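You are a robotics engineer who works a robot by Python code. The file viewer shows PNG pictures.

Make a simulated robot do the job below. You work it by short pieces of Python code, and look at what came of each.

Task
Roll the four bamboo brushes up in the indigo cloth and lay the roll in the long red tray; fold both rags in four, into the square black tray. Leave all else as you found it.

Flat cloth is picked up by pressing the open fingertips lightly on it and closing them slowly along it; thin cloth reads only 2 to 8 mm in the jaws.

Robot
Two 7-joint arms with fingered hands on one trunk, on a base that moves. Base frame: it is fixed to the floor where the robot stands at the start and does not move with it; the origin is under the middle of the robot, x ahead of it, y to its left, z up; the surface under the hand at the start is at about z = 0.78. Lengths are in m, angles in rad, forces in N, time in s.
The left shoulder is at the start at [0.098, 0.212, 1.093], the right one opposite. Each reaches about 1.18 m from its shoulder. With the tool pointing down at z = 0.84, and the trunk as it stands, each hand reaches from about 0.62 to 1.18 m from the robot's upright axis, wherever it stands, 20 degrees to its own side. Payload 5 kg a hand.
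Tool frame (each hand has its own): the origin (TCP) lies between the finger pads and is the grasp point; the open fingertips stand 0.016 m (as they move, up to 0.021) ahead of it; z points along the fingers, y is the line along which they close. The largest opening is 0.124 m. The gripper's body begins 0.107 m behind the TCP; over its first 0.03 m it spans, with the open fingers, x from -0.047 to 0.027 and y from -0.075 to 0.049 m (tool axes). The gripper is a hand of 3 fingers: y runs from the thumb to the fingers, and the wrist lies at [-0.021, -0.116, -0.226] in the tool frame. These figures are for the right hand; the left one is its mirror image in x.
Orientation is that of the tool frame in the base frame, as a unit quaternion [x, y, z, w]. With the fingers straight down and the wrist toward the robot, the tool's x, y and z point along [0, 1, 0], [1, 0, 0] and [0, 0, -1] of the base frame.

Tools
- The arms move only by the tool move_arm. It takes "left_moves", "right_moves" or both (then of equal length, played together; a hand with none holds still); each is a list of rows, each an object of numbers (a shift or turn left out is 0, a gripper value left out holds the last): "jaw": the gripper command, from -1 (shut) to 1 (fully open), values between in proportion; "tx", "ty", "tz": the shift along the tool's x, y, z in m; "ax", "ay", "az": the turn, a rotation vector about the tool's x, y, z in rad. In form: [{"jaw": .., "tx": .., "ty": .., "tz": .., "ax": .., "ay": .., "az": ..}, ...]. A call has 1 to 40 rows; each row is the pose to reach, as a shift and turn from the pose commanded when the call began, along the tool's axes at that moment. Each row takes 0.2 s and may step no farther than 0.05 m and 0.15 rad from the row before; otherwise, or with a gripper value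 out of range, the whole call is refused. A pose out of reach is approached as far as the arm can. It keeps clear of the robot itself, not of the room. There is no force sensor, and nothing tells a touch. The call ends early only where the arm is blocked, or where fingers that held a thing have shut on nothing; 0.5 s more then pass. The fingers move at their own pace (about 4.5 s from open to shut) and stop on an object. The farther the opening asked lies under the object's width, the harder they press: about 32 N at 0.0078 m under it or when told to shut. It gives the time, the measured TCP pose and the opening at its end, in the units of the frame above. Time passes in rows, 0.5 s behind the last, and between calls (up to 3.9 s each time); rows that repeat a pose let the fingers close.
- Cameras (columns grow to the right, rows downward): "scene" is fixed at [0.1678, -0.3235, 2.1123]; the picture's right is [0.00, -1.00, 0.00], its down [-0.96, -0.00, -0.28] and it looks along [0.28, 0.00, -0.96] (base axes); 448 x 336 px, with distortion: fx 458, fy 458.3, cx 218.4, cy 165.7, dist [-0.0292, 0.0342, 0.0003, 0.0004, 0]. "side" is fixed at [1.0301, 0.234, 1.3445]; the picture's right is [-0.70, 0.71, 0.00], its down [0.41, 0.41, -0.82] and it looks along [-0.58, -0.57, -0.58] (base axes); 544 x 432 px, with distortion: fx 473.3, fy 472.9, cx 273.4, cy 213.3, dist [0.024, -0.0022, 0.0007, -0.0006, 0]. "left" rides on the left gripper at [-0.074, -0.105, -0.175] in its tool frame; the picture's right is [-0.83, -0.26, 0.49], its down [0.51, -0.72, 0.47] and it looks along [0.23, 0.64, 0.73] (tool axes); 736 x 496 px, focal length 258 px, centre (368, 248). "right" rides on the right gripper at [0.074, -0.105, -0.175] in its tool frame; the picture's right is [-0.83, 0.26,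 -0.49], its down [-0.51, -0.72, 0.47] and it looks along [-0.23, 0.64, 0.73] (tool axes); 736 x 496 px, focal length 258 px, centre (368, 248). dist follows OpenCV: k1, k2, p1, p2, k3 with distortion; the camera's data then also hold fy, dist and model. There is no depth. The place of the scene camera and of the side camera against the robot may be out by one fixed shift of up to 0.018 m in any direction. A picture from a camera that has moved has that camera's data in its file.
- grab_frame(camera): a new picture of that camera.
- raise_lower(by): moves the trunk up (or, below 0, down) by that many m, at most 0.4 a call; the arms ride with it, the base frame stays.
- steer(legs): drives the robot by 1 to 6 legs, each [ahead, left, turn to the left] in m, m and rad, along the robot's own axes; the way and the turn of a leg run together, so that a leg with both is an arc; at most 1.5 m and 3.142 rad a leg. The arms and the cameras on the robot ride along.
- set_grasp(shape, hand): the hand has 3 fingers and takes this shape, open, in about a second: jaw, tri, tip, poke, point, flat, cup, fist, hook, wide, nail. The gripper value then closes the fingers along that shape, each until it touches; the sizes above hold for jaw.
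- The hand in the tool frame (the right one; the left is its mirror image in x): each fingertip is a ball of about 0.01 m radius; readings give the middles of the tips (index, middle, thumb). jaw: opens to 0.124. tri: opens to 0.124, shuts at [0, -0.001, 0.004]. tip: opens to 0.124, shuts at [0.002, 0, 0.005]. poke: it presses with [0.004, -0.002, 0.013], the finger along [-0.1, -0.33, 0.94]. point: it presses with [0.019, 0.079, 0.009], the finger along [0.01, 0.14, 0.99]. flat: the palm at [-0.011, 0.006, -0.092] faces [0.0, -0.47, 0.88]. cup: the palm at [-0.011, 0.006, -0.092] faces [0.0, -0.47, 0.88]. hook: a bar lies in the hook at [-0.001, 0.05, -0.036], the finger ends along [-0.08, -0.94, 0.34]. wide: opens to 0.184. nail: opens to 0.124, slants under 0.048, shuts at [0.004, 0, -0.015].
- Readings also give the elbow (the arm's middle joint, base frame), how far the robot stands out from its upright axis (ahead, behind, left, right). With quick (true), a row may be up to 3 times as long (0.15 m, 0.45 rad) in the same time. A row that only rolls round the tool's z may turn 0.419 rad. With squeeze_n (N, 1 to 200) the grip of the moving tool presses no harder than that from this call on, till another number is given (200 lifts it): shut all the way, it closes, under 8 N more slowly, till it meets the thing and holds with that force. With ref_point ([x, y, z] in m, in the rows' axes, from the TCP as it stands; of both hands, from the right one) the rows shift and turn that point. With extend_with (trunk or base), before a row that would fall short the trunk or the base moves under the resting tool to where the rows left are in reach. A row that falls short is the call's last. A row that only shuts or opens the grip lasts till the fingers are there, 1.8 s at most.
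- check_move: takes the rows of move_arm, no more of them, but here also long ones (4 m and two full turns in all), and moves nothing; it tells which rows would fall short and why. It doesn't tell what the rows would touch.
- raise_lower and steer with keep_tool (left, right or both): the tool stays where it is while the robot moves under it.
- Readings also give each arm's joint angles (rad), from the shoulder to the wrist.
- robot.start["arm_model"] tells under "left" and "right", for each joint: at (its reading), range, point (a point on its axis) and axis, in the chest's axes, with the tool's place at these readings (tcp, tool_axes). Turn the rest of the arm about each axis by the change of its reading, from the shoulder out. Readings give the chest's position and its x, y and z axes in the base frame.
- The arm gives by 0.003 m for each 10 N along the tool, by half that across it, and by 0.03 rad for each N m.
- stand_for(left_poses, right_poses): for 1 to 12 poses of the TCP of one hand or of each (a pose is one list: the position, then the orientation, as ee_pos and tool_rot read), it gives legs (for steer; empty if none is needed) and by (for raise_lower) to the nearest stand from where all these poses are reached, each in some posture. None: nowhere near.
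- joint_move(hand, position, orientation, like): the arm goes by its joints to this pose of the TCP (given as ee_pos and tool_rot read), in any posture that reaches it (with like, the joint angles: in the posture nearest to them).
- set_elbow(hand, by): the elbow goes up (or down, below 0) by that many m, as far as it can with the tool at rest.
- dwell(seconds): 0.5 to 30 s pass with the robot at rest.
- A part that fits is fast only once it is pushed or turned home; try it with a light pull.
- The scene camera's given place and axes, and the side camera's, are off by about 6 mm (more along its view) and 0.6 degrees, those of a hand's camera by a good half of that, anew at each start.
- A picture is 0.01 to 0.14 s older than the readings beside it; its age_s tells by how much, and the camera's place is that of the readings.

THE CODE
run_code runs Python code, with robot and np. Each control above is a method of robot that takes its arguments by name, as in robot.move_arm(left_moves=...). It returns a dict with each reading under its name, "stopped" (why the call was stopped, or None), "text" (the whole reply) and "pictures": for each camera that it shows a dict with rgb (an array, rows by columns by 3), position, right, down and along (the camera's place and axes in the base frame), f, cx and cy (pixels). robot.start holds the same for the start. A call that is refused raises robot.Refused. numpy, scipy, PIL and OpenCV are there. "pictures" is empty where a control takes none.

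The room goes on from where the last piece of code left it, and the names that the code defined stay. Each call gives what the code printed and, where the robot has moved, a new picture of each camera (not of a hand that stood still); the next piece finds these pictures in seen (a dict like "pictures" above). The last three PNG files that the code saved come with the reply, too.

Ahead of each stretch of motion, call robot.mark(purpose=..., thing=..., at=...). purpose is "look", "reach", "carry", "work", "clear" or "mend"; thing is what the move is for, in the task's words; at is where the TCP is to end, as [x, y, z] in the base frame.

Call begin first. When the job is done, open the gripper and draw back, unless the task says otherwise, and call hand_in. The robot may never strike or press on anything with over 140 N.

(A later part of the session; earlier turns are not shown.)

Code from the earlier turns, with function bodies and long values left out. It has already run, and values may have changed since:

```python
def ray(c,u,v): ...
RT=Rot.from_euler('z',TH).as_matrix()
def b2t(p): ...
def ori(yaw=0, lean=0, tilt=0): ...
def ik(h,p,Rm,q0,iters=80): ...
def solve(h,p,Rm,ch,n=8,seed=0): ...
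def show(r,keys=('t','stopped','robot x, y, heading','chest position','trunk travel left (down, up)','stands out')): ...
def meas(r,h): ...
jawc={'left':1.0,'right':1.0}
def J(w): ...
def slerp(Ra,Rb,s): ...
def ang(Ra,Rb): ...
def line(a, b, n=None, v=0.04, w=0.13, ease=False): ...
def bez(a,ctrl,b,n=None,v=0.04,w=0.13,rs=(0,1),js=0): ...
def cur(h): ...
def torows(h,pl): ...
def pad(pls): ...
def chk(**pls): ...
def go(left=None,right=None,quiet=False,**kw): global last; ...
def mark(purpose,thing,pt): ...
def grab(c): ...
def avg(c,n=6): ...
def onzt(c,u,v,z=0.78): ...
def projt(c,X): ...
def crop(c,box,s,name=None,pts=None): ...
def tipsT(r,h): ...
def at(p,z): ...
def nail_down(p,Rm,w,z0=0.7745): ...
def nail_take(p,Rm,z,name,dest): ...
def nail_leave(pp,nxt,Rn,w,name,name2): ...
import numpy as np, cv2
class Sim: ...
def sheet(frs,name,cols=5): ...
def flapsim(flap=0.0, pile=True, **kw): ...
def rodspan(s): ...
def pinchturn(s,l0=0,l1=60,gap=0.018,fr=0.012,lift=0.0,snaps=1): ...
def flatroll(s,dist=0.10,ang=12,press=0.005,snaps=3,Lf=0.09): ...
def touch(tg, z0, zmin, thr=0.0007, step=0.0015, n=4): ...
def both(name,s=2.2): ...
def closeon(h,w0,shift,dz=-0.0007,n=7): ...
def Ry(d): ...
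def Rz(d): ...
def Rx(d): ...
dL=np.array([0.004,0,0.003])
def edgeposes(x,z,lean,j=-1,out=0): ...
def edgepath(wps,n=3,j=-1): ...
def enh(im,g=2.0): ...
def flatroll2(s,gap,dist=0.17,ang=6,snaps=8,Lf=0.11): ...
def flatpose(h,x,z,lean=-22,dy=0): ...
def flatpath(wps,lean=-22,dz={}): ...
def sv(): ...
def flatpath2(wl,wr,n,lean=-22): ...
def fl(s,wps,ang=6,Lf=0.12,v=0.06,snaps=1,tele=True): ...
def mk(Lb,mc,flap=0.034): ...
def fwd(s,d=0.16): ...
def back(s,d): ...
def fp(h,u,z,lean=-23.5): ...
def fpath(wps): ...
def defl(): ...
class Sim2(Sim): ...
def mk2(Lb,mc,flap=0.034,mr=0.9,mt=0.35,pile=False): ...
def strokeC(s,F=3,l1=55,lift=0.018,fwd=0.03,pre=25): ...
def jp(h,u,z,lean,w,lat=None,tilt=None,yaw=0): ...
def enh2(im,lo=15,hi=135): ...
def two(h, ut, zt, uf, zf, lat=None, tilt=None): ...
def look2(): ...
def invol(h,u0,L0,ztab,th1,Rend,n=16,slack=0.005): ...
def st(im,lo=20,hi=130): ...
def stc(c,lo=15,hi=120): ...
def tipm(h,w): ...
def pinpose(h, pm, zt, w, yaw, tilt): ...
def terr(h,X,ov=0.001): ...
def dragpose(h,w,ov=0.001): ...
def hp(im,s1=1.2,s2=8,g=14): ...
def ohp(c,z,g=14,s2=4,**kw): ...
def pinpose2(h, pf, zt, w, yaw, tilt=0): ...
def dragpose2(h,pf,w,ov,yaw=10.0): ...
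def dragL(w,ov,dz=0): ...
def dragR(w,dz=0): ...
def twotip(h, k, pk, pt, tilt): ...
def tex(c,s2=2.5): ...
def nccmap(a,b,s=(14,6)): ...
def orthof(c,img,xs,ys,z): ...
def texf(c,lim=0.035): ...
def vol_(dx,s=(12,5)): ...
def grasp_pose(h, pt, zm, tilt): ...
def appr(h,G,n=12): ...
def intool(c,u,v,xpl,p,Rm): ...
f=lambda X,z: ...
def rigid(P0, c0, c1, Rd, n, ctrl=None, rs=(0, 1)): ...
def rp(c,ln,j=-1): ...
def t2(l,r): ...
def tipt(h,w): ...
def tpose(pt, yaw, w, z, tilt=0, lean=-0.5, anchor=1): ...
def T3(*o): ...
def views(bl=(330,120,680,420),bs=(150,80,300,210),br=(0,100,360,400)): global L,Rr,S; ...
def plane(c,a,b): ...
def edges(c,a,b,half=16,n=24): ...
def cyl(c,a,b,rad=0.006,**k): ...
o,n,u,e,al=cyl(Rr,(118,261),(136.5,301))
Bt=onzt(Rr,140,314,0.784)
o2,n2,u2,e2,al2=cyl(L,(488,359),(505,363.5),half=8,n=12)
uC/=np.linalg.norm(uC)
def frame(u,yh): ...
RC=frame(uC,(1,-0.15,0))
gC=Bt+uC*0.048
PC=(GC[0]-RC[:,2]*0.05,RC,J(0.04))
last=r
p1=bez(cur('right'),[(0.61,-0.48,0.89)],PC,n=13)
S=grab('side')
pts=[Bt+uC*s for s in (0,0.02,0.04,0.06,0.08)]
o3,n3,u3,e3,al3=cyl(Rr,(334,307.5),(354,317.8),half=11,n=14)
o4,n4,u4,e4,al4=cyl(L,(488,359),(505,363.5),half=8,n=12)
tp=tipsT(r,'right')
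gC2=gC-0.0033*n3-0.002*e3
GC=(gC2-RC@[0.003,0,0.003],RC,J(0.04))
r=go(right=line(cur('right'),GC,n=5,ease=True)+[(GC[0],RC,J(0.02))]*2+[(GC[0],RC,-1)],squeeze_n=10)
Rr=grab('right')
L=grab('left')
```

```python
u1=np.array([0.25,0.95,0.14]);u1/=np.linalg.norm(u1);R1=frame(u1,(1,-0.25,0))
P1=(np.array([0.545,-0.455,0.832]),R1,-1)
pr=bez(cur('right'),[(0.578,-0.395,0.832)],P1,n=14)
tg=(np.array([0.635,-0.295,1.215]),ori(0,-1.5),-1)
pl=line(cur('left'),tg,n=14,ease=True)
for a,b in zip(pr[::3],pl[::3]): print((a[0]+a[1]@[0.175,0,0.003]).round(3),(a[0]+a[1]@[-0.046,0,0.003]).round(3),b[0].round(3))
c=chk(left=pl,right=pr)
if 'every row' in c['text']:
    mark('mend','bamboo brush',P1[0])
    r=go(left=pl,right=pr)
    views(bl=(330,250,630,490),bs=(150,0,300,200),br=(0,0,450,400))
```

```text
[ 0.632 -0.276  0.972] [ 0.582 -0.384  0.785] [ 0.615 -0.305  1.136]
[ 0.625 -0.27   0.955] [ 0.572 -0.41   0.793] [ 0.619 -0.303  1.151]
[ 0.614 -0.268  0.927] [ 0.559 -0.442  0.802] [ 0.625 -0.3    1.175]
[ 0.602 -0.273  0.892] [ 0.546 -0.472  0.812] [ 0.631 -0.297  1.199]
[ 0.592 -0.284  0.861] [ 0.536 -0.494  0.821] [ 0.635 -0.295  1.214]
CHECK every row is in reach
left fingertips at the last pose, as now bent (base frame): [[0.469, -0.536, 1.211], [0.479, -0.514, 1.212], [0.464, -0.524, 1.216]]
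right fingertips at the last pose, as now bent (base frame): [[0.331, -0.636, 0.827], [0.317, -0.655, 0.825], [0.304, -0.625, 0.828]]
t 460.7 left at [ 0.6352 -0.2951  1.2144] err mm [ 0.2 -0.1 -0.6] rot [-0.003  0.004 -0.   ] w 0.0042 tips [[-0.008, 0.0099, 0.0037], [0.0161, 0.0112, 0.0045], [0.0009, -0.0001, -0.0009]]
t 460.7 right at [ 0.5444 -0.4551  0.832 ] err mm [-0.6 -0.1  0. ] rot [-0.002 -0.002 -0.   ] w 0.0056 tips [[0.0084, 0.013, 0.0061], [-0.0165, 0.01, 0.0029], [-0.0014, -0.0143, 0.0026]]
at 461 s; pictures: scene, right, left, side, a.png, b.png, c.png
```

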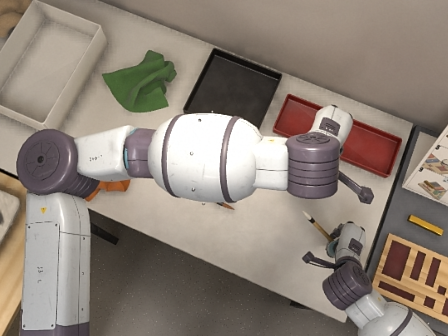

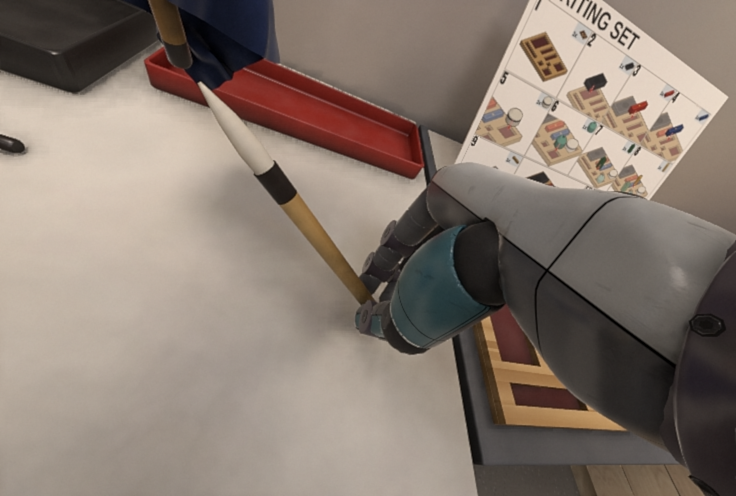

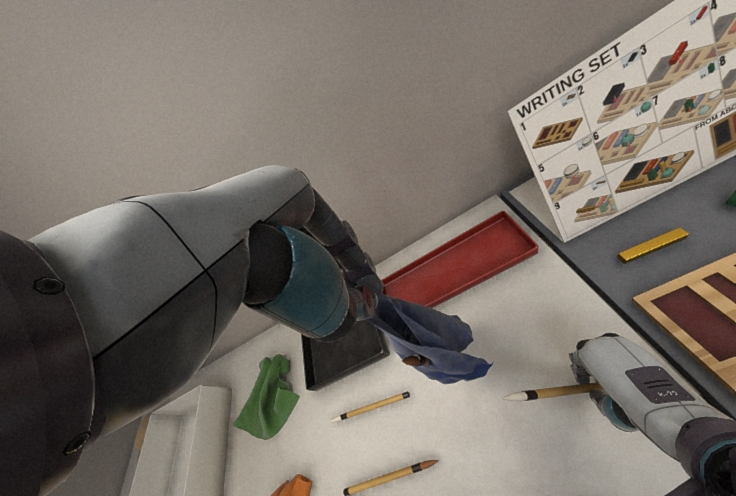

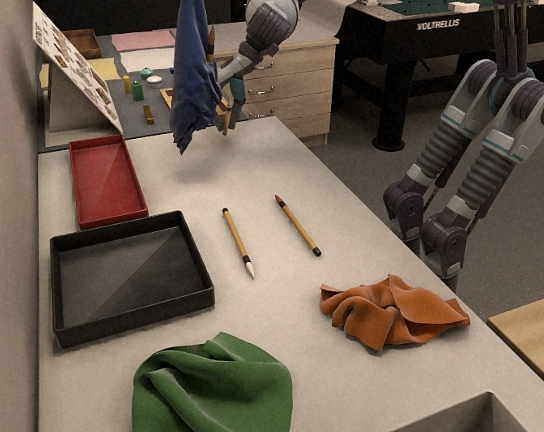

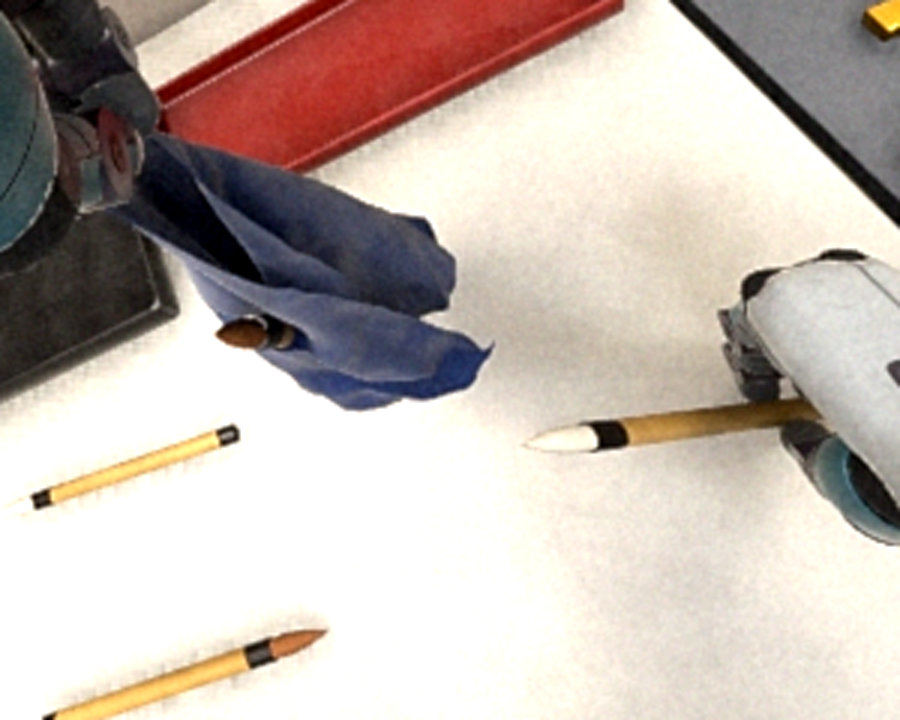

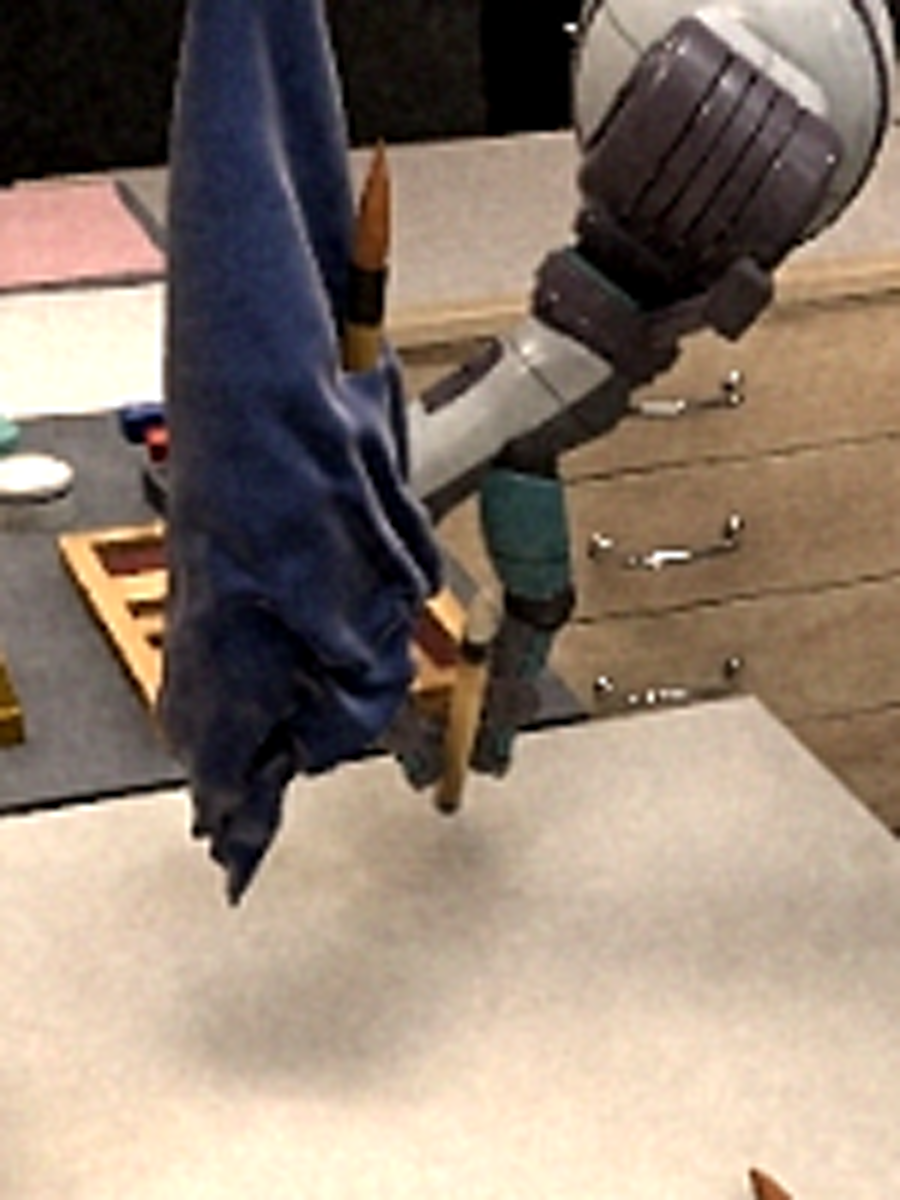

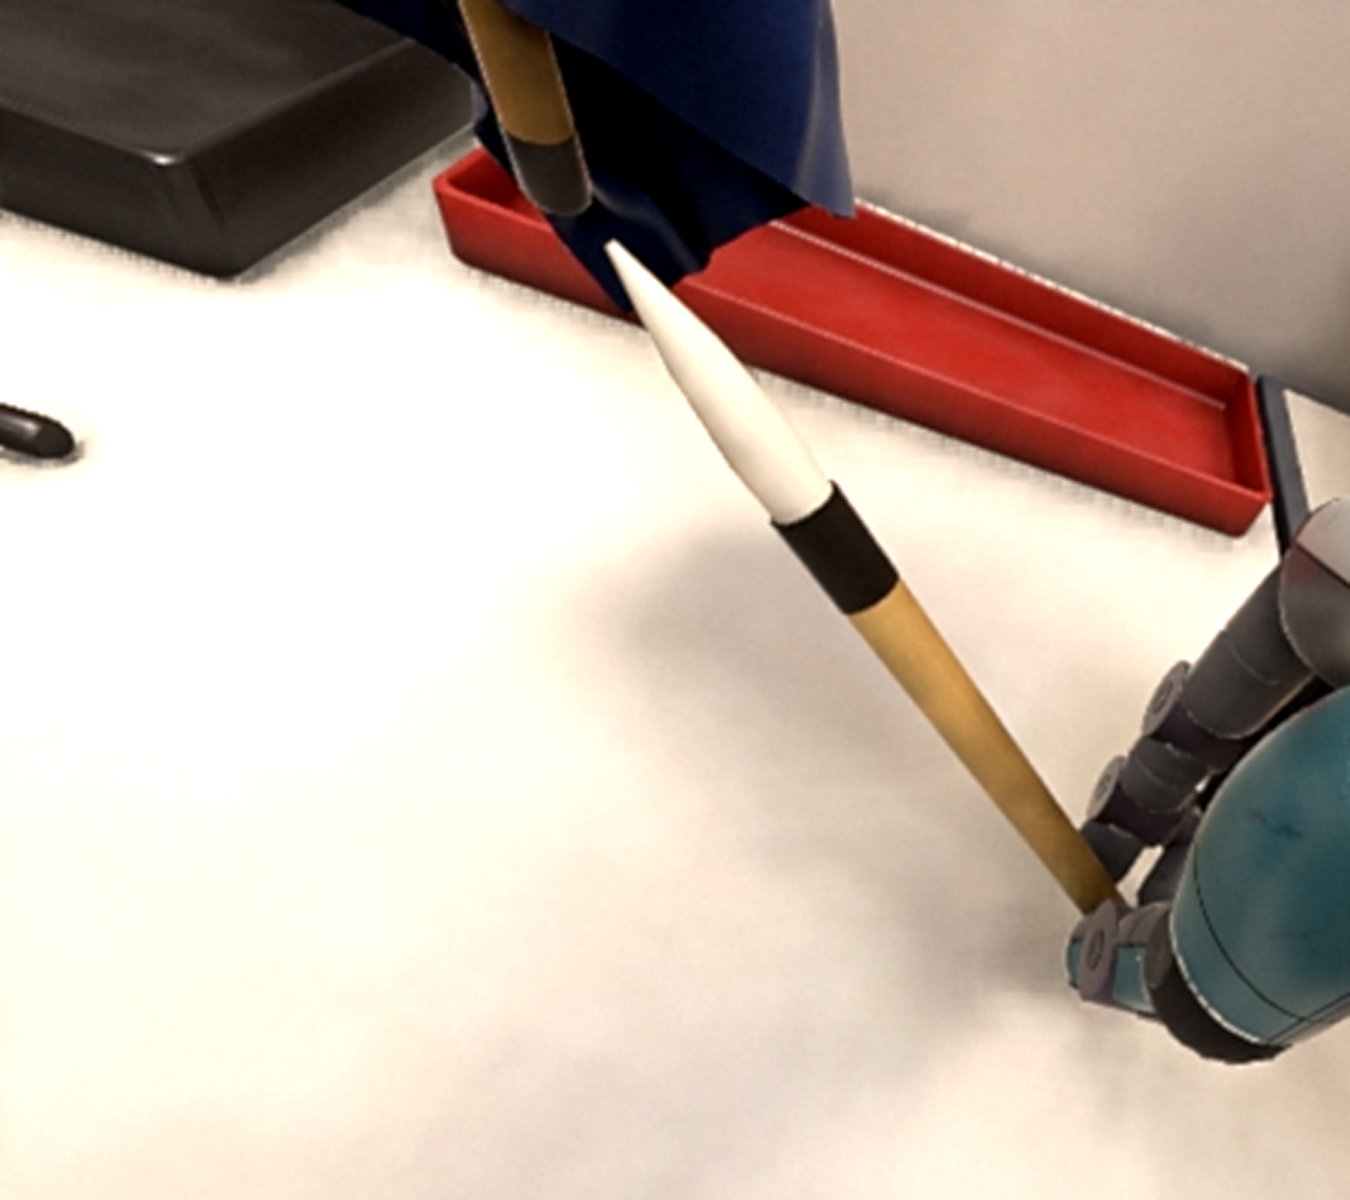

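```python
tipC,res=T3((Rr,203.5,80.3),(L,504,398.3));print('C tip',tipC,res,T3((Rr,203.5,80.3),(S,231,98)))
fer,res=T3((Rr,291.5,198),(L,538.5,394.3));print('C ferrule',fer,res)
p,Rm=meas(last,'right')
print('in tool',Rm.T@(tipC-p),Rm.T@(fer-p))
print('C butt',T3((S,224.8,134),(Rr,392,330)))
print('D tip',T3((L,401.5,360.5),(S,213.2,22.5)),'entry',T3((L,424,362),(S,210,61)))
o5,n5,u5,e5,al5=cyl(Rr,(167,10),(178,40),half=20,n=12);print(u5,0.0058/np.sin(al5))
oo,dd=ray(Rr,187,66);oo=b2t(oo);dd=RT.T@dd
for s in (0.16,0.18,0.2,0.22):print(s,(oo+dd*s).round(3))
```

```text
C tip [ 0.5642 -0.3367  0.9512] [0.0009, 0.0009] (array([ 0.5658, -0.3347,  0.9497]), [0.0005, 0.0005])
C ferrule [ 0.5582 -0.3775  0.9088] [0.0013, 0.0013]
in tool [ 0.1349 -0.0109 -0.1014] [ 0.0884 -0.0064 -0.0651]
C butt (array([ 0.5406, -0.496 ,  0.7858]), [0.0001, 0.0001])
D tip (array([ 0.609 , -0.2773,  1.1236]), [0.0003, 0.0003]) entry (array([ 0.6194, -0.2802,  1.0524]), [0.0005, 0.0005])
[-0.8476 -0.5302  0.0196] 0.07041060752413275
0.16 [ 0.585 -0.321  0.942]
0.18 [ 0.602 -0.313  0.933]
0.2 [ 0.618 -0.306  0.924]
0.22 [ 0.634 -0.298  0.915]
at 461 s; pictures: none, as the robot has not moved
```

```python
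ub=Rm.T@(tipC-np.array([0.5406,-0.496,0.786]));ub/=np.linalg.norm(ub);print(ub)
# tool orientation that puts the brush along +Y, 4 deg up
A_=frame(ub,(0,1,0));uw=np.array([0,np.cos(0.07),np.sin(0.07)]);B_=frame(uw,(1,0,0));Rp=B_@A_.T
print(Rp.round(2))
park=(np.array([0.468,-0.118,0.7975]),Rp,-1)
p3=bez(cur('right'),[(0.47,-0.44,0.86),(0.468,-0.20,0.85),(0.468,-0.118,0.84)],park,rs=(0,0.6),n=16)
c=chk(right=p3)
if 'every row' in c['text']:
    mark('mend','bamboo brush',park[0])
    r=go(right=p3)
    S=grab('side');Rr=grab('right');crop(S,(220,130,400,290),5,'/tmp/a.png')
```

```text
[ 0.7867 -0.0763 -0.6126]
[[ 0.06  1.   -0.05]
 [ 0.83 -0.08 -0.56]
 [-0.56 -0.01 -0.83]]
CHECK every row is in reach
right fingertips at the last pose, as now bent (base frame): [[0.393, -0.297, 0.788], [0.383, -0.314, 0.804], [0.367, -0.29, 0.795]]
t 469.4 right at [ 0.4683 -0.118   0.8008] err mm [0.3 0.  3.3] rot [-0.004 -0.001 -0.005] w 0.0044 tips [[0.0084, 0.0108, 0.0045], [-0.0149, 0.0101, 0.0038], [0.0002, -0.0156, 0.0043]]
at 470 s; pictures: scene, right, side, a.png
```

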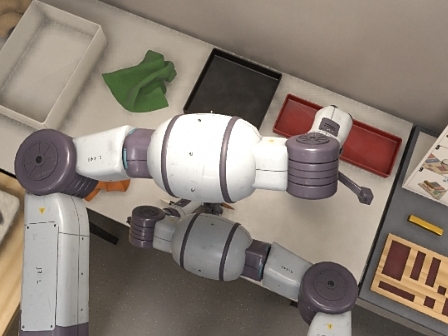

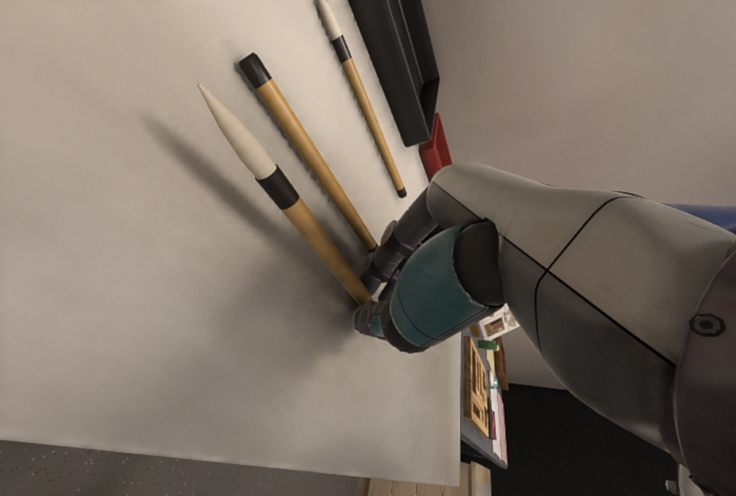

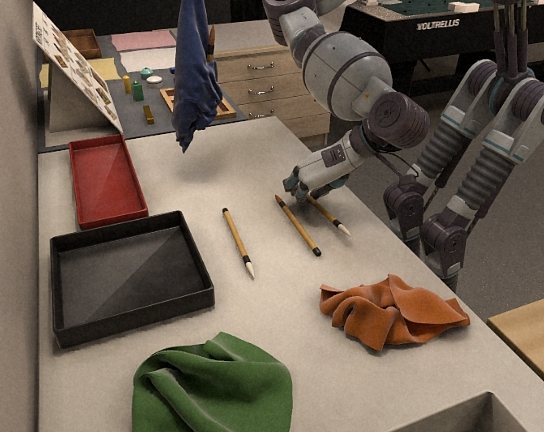

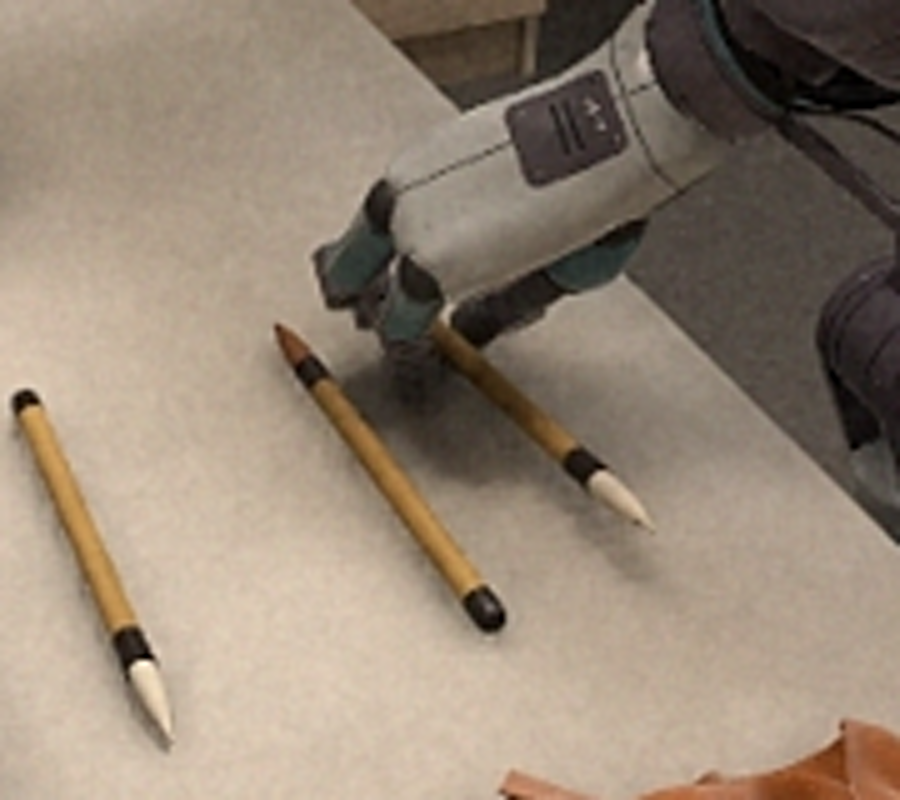

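```python
uD=np.array([-0.11,0.08,0.99]);uD/=np.linalg.norm(uD)
bD=np.array([0.632,-0.297,0.908])
az=np.radians(48);RD=frame(uD,(np.sin(az),-np.cos(az),0));print(RD.round(2))
gD=bD+uD*0.03
GD=(gD-RD@[0,0,0.004],RD,J(0.03));PD=(GD[0]-RD[:,2]*0.075,RD,J(0.03))
p,Rm,j=cur('right')
rel=[(p+[0,0,0.003],Rm,J(0.014)),(p+[0,0,0.004],Rm,J(0.028)),(p+[0,0,0.006],Rm,J(0.03))]
p4=bez(rel[-1],[p+[0,0.0,0.09],(0.47,-0.36,0.93),(0.52,-0.41,0.93)],PD,rs=(0.1,0.95))
print(len(p4),PD[0],'wrist',GD[0]+RD@[-0.021,-0.116,-0.226])
c=chk(right=rel+p4+line(PD,GD,n=4))
```

```text
[[-0.11  0.74  0.67]
 [ 0.08 -0.66  0.74]
 [ 0.99  0.14  0.01]]
25 [ 0.5758 -0.3533  0.9366] wrist [ 0.3919 -0.3901  0.8979]
CHECK every row is in reach
right fingertips at the last pose, as now bent (base frame): [[0.463, -0.53, 0.947], [0.463, -0.533, 0.924], [0.452, -0.508, 0.936]]
at 472 s; pictures: scene, side
```

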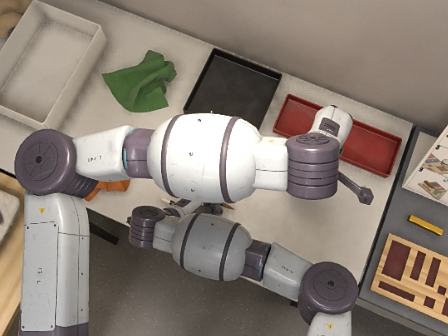

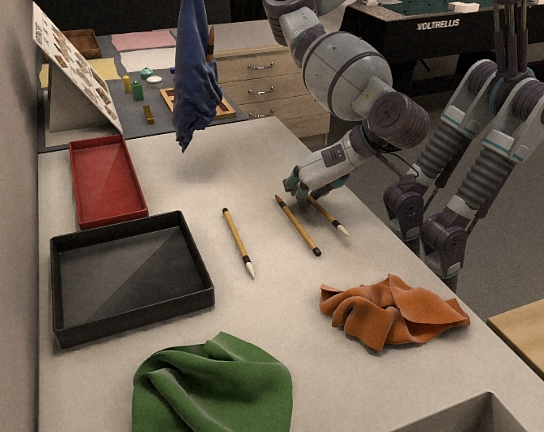

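```python
HP=np.array([[0.01,0.035,0.015],[-0.016,0.035,0.015],[0,-0.035,0.015],[0.02,0.07,-0.04],[-0.03,0.07,-0.04],[0.02,0.05,-0.11],[-0.04,0.05,-0.11],[0.09,-0.105,-0.175]])
print([round(min(np.hypot(*(q[:2]-[0.625,-0.30])) for q in a[0]+HP@a[1].T),3) for a in p4])
mark('mend','bamboo brush',GD[0])
r=go(right=rel+p4)
print(b2t(r['right_elbow']),r['right_joint angles'])
Rr=grab('right');S=grab('side');L=grab('left')
crop(stc(Rr,10,170),(140,160,440,420),4,'/tmp/a.png',pts=[bD+uD*s for s in (0,0.02,0.04,0.06,0.14,0.2)])
crop(stc(L,10,170),(360,280,560,450),6,'/tmp/b.png')
```

```text
[np.float64(0.194), np.float64(0.191), np.float64(0.185), np.float64(0.176), np.float64(0.164), np.float64(0.151), np.float64(0.137), np.float64(0.124), np.float64(0.113), np.float64(0.105), np.float64(0.101), np.float64(0.097), np.float64(0.092), np.float64(0.092), np.float64(0.096), np.float64(0.094), np.float64(0.093), np.float64(0.094), np.float64(0.096), np.float64(0.097), np.float64(0.095), np.float64(0.089), np.float64(0.082), np.float64(0.074), np.float64(0.066)]
t 479.1 right at [ 0.5755 -0.3527  0.9371] err mm [-0.3  0.6  0.5] rot [-0.003  0.003  0.002] w 0.0285 tips [[0.0081, 0.0251, 0.0046], [-0.0148, 0.0254, 0.0053], [0.0, -0.0267, 0.0041]]
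[ 0.0189 -0.7482  0.874 ] [0.48, 0.536, -0.682, 1.995, -1.068, -0.59, 2.944]
at 480 s; pictures: scene, right, side, a.png, b.png
```

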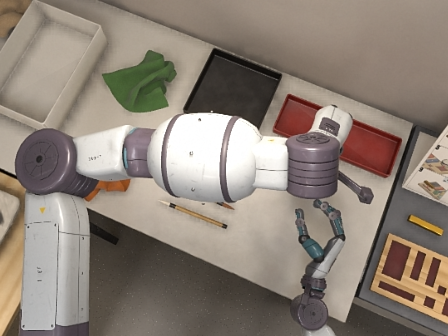

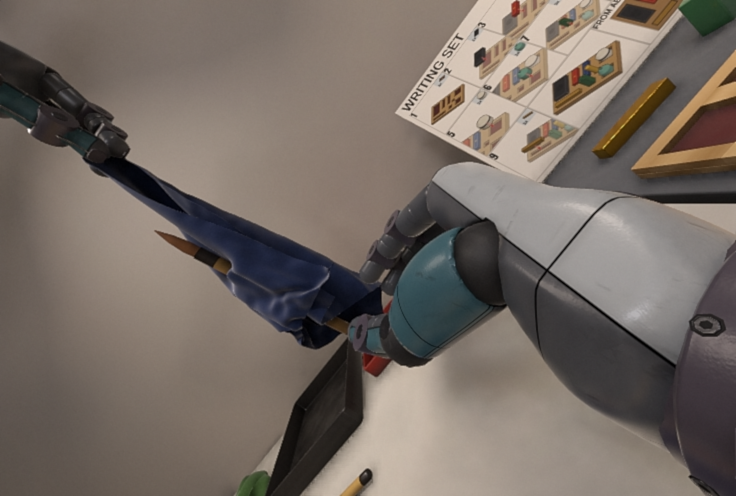

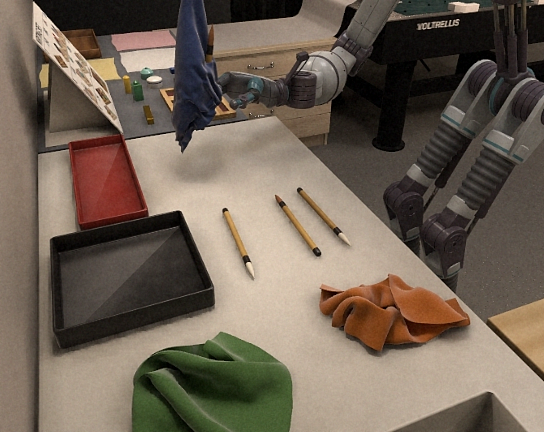

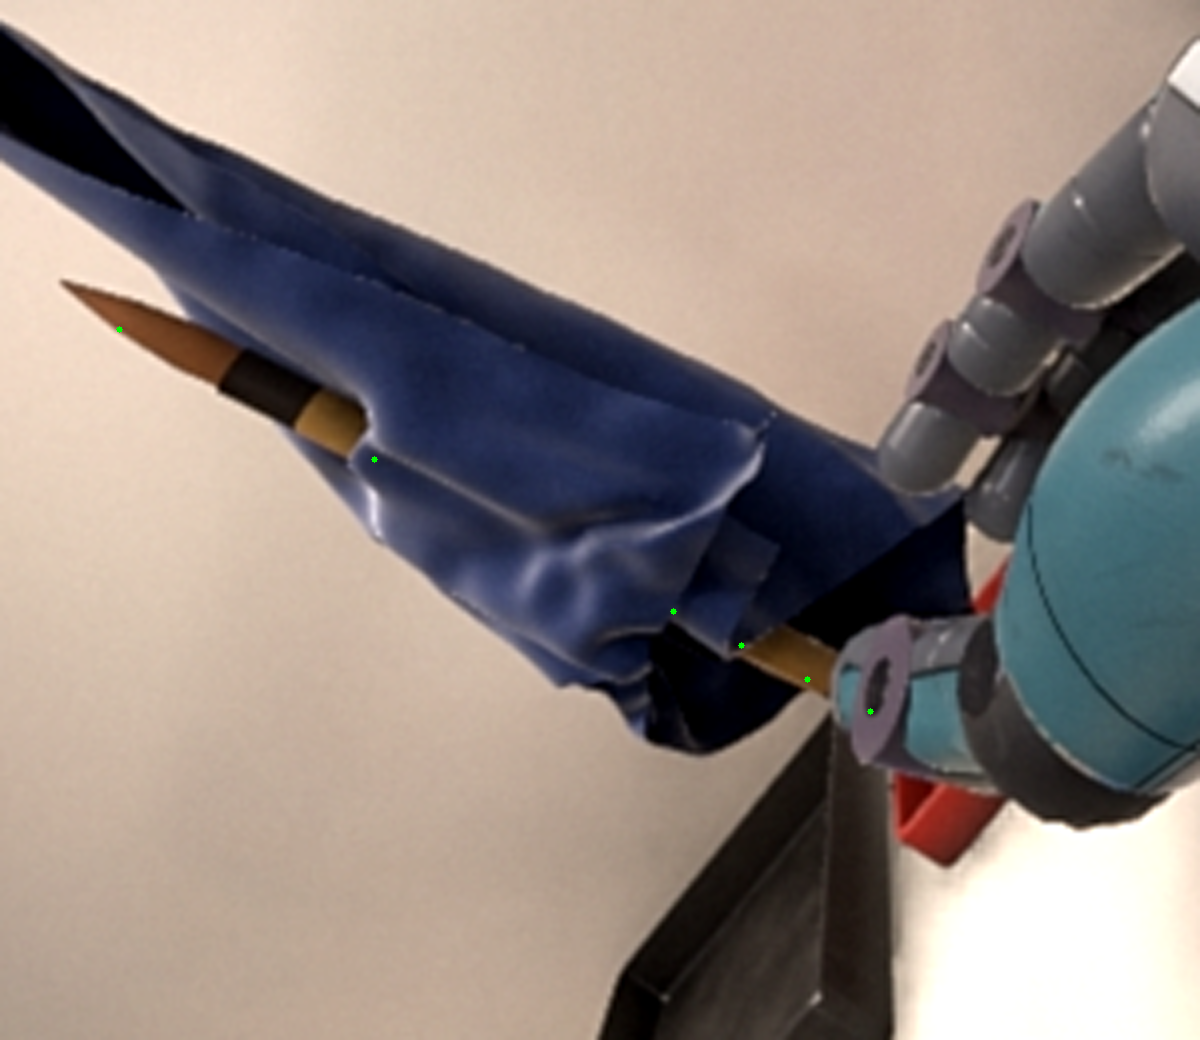

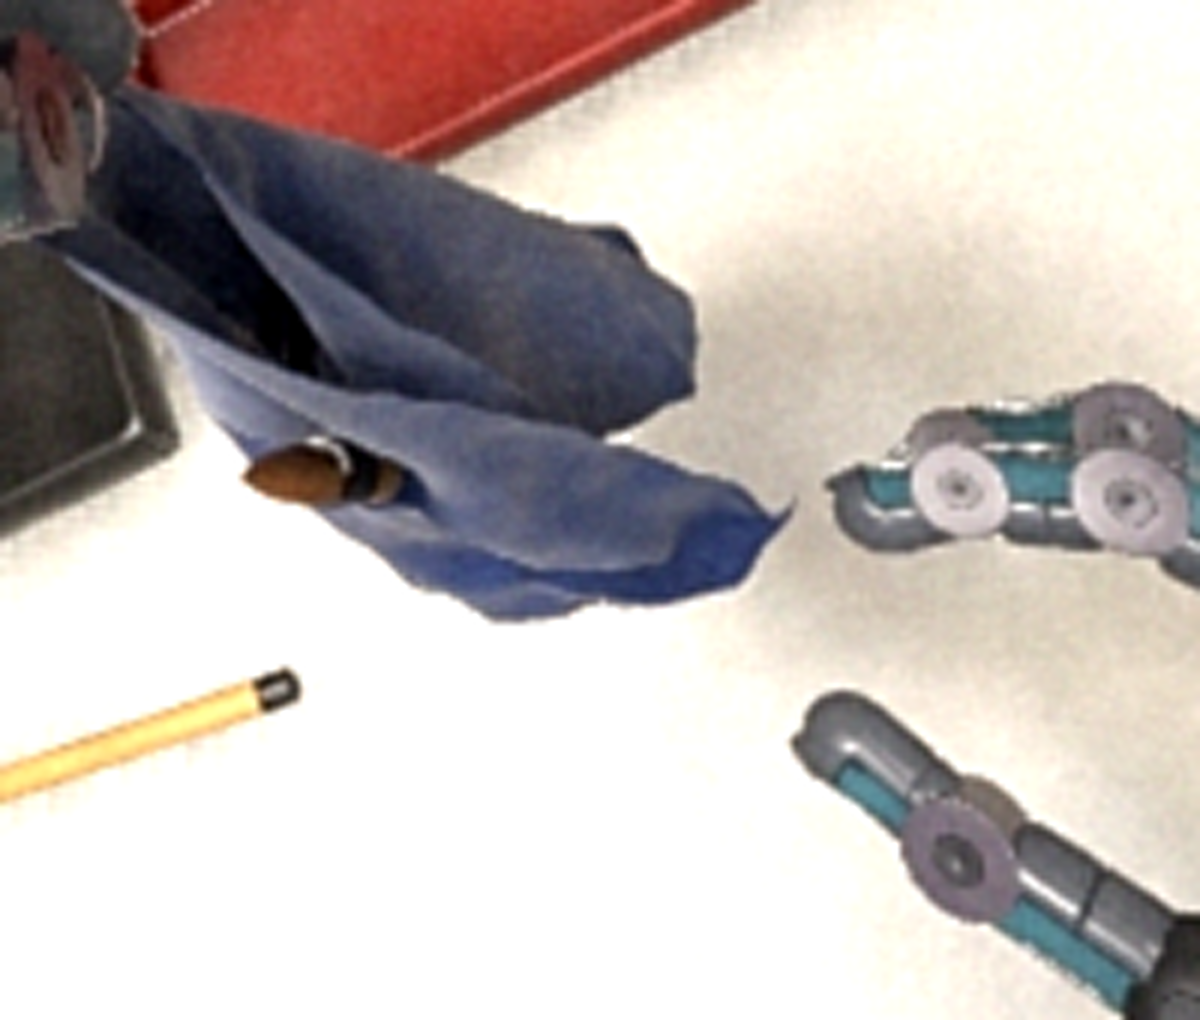

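```python
o6,n6=plane(Rr,(155,230),(342,326.3))
s=((o6-oo)@n6)/(dd@n6);bD2=oo+dd*s;print('butt',bD2,s,'cond',dd@n6)
tD,res=T3((Rr,155,230),(S,213.2,22.5));print(tD,res,T3((Rr,155,230),(L,401,359.3)),np.linalg.norm(tD-bD2))
print('corner L',T3((Rr,333.5,262.5),(L,492.3,362.5)))
print('depth along ray for len .22/.23')
for Lb in (0.22,0.225,0.23):
    ss=np.linspace(0.15,0.3,300);P=oo+dd*ss[:,None];i=np.argmin(abs(np.linalg.norm(P-tD,axis=1)-Lb));print(Lb,P[i].round(4),(P[i]-o6)@n6)
print(tipsT(r,'right'))
```

```text
butt [ 0.6318 -0.2993  0.9164] 0.21735152335844557 cond 0.05792773414488757
[ 0.6074 -0.284   1.121 ] [0.001, 0.001] (array([ 0.6117, -0.279 ,  1.1233]), [0.0025, 0.0025]) 0.20665035846740815
corner L (array([ 0.6036, -0.3513,  0.9786]), [0.0033, 0.0033])
depth along ray for len .22/.23
0.22 [ 0.6512 -0.2903  0.9056] 0.0013875328477806973
0.225 [ 0.6581 -0.2871  0.9017] 0.0018815653630631785
0.23 [ 0.6646 -0.2841  0.8981] 0.002346537142152541
[[ 0.5962 -0.3652  0.9486]
 [ 0.5994 -0.3668  0.9259]
 [ 0.5586 -0.3319  0.9335]]
at 480 s; pictures: none, as the robot has not moved
```

```python
S=avg('side',4);Rr=avg('right',3)
crop(stc(S,10,140),(198,15,228,70),18,'/tmp/a.png');crop(stc(Rr,10,140),(315,305,365,345),18,'/tmp/b.png');crop(stc(Rr,10,140),(185,235,245,285),16,'/tmp/c.png')
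o7,n7=plane(S,(212.7,23),(209.7,59))
uD2=np.cross(n6,n7);uD2*=np.sign(uD2[2])/np.linalg.norm(uD2);print(uD2,np.degrees(np.arccos(abs(n6@n7))))
print(tD-uD2*0.215)
```

```text
[-0.1506  0.0586  0.9868] 48.00138522887826
[ 0.6398 -0.2966  0.9088]
at 480 s; pictures: a.png, b.png, c.png
```

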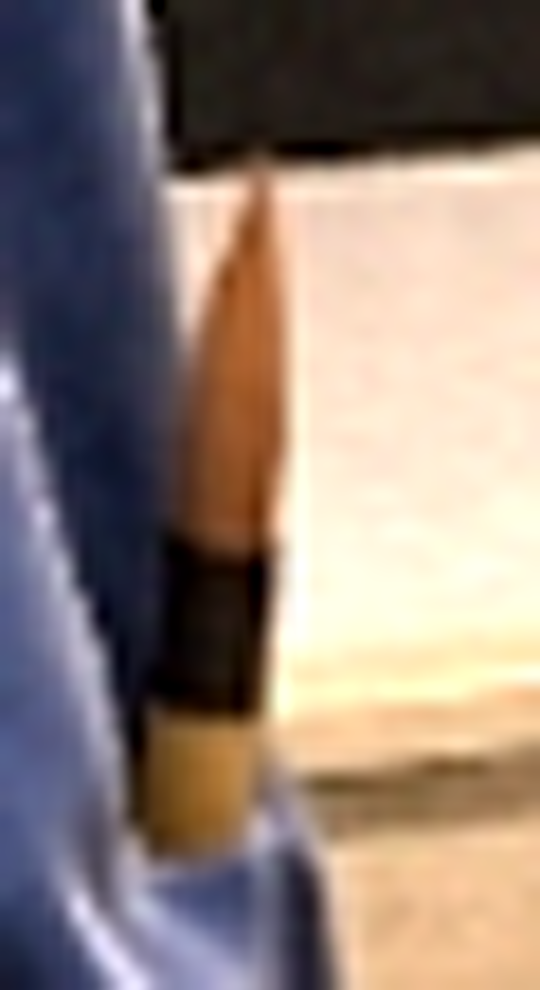

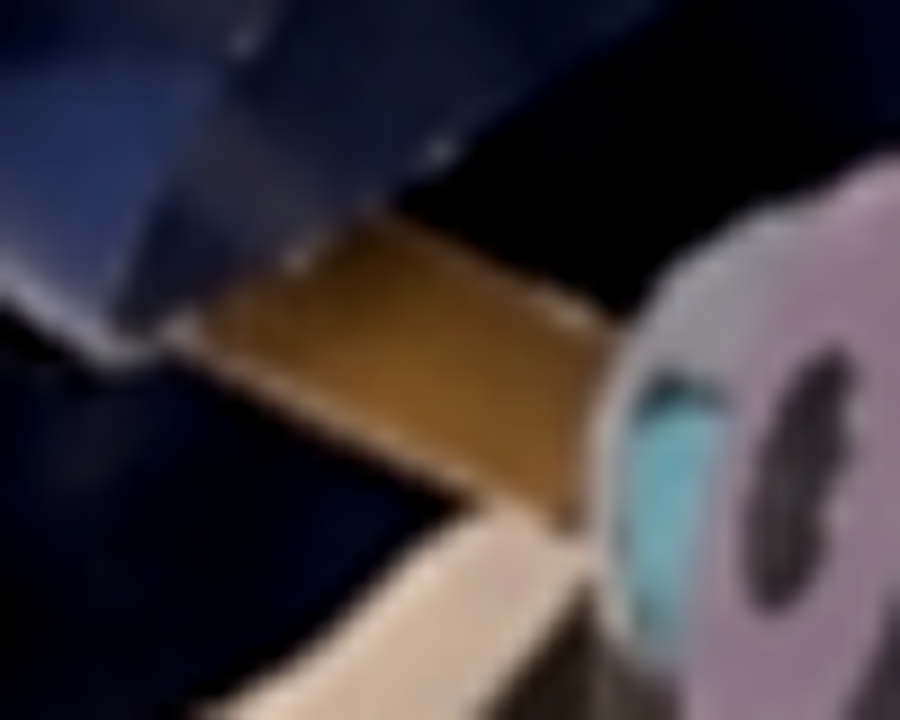

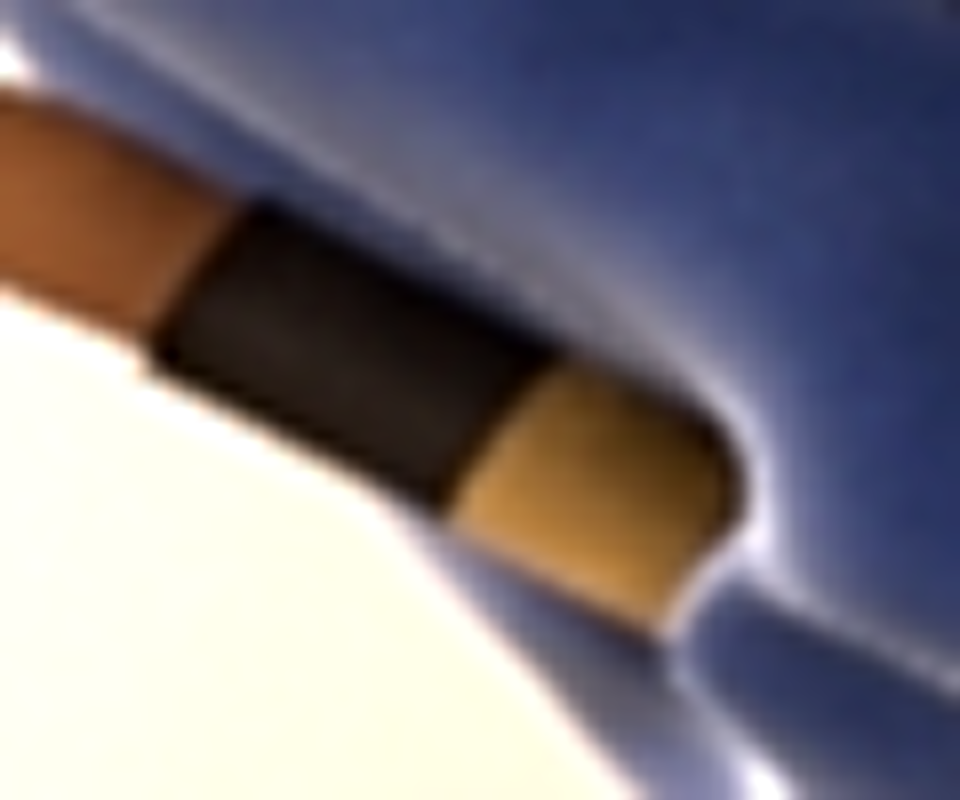

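```python
uD=uD2;bD=np.array([0.638,-0.297,0.910])
az=np.radians(44);RD=frame(uD,(np.sin(az),-np.cos(az),0))
gD=bD+uD*0.027
GD=(gD-RD@[0,0,0.003],RD,J(0.032))
p5=bez(cur('right'),[GD[0]-RD[:,2]*0.05-uD*0.05,GD[0]-uD*0.055],GD,n=10)
c=chk(right=p5)
if 'every row' in c['text']:
    r=go(right=p5)
    Rr=grab('right');S=grab('side')
    crop(stc(Rr,10,150),(260,200,440,380),6,'/tmp/a.png',pts=[bD+uD*s for s in (0,0.02,0.04,0.06)])
    crop(stc(S,10,150),(160,10,280,160),6,'/tmp/b.png')
```

```text
CHECK every row is in reach
right fingertips at the last pose, as now bent (base frame): [[0.471, -0.546, 0.948], [0.474, -0.549, 0.926], [0.454, -0.5, 0.933]]
t 482.0 right at [ 0.6314 -0.2966  0.9362] err mm [-0.3  0.9 -0.2] rot [-0.004  0.001  0.001] w 0.0303 tips [[0.0084, 0.0254, 0.0055], [-0.0152, 0.0257, 0.0055], [0.0, -0.027, 0.004]]
at 482 s; pictures: scene, right, side, a.png, b.png
```

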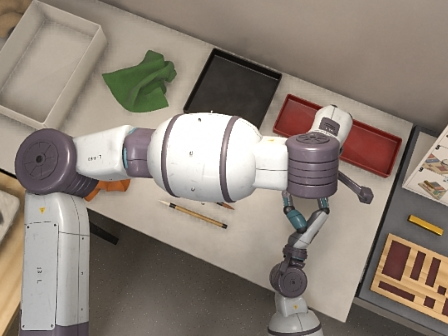

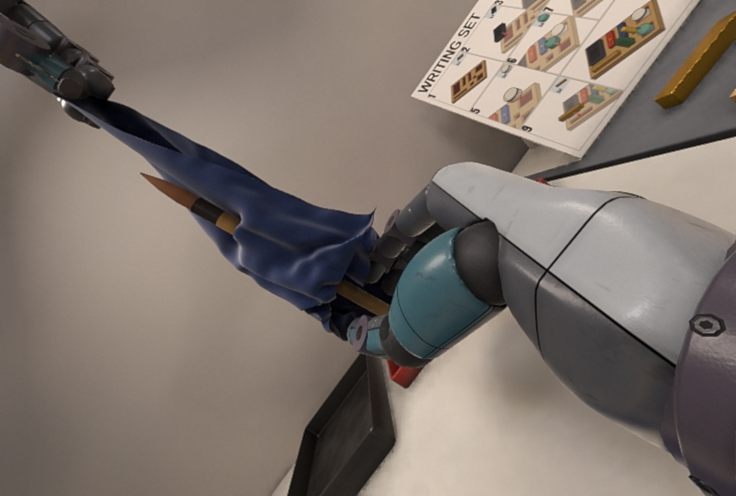

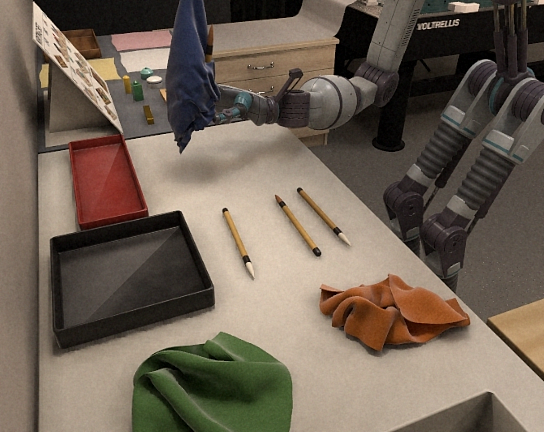

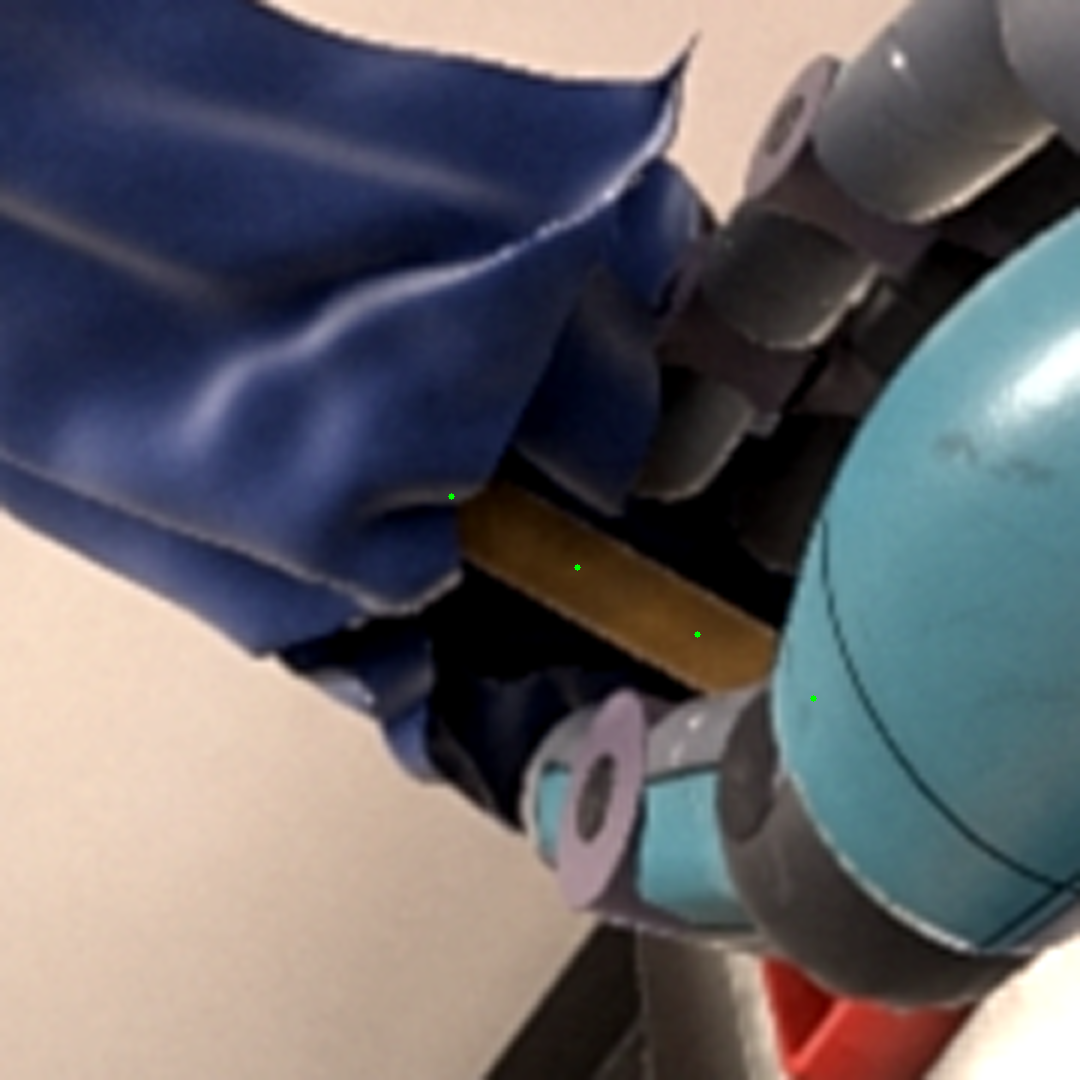

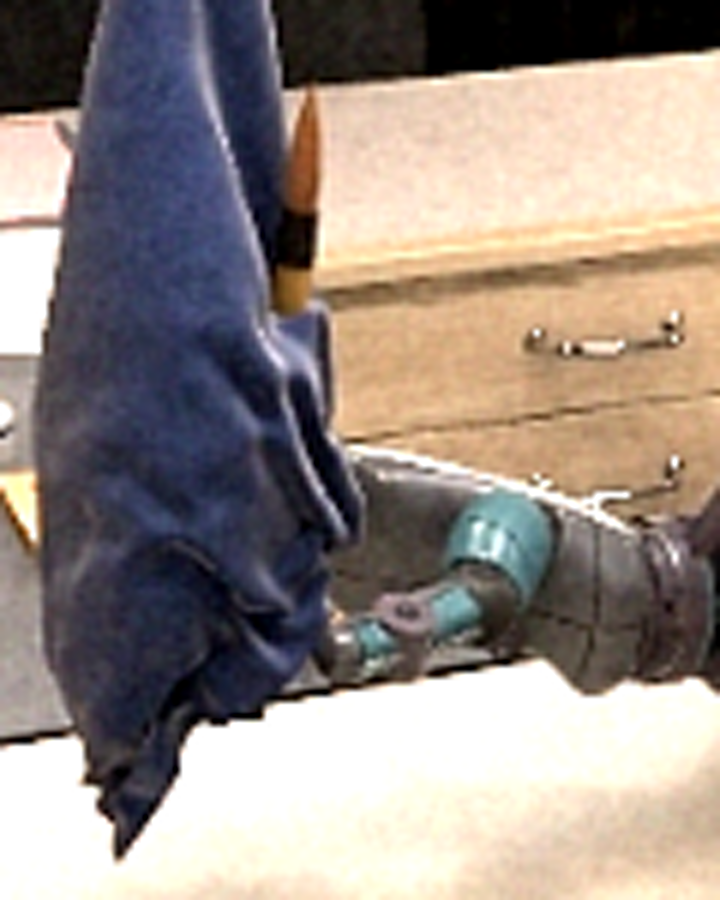

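```python
G2=GD[0]-uD*0.002+RD[:,2]*0.001
r=go(right=[(G2,RD,J(0.02))]*2+[(G2,RD,-1)],squeeze_n=20)
Rr=grab('right');S=grab('side')
crop(stc(Rr,10,150),(260,200,440,380),6,'/tmp/a.png',pts=[bD+uD*s for s in (0,0.02,0.04,0.06)])
```

```text
t 484.9 right at [ 0.6328 -0.2961  0.9348] err mm [-0.   0.8  0.3] rot [-0.006 -0.001  0.   ] w 0.0 tips [[0.0095, 0.0056, 0.0071], [-0.0164, 0.0035, 0.0048], [0.0002, -0.0096, 0.004]]
at 485 s; pictures: scene, right, side, a.png
```

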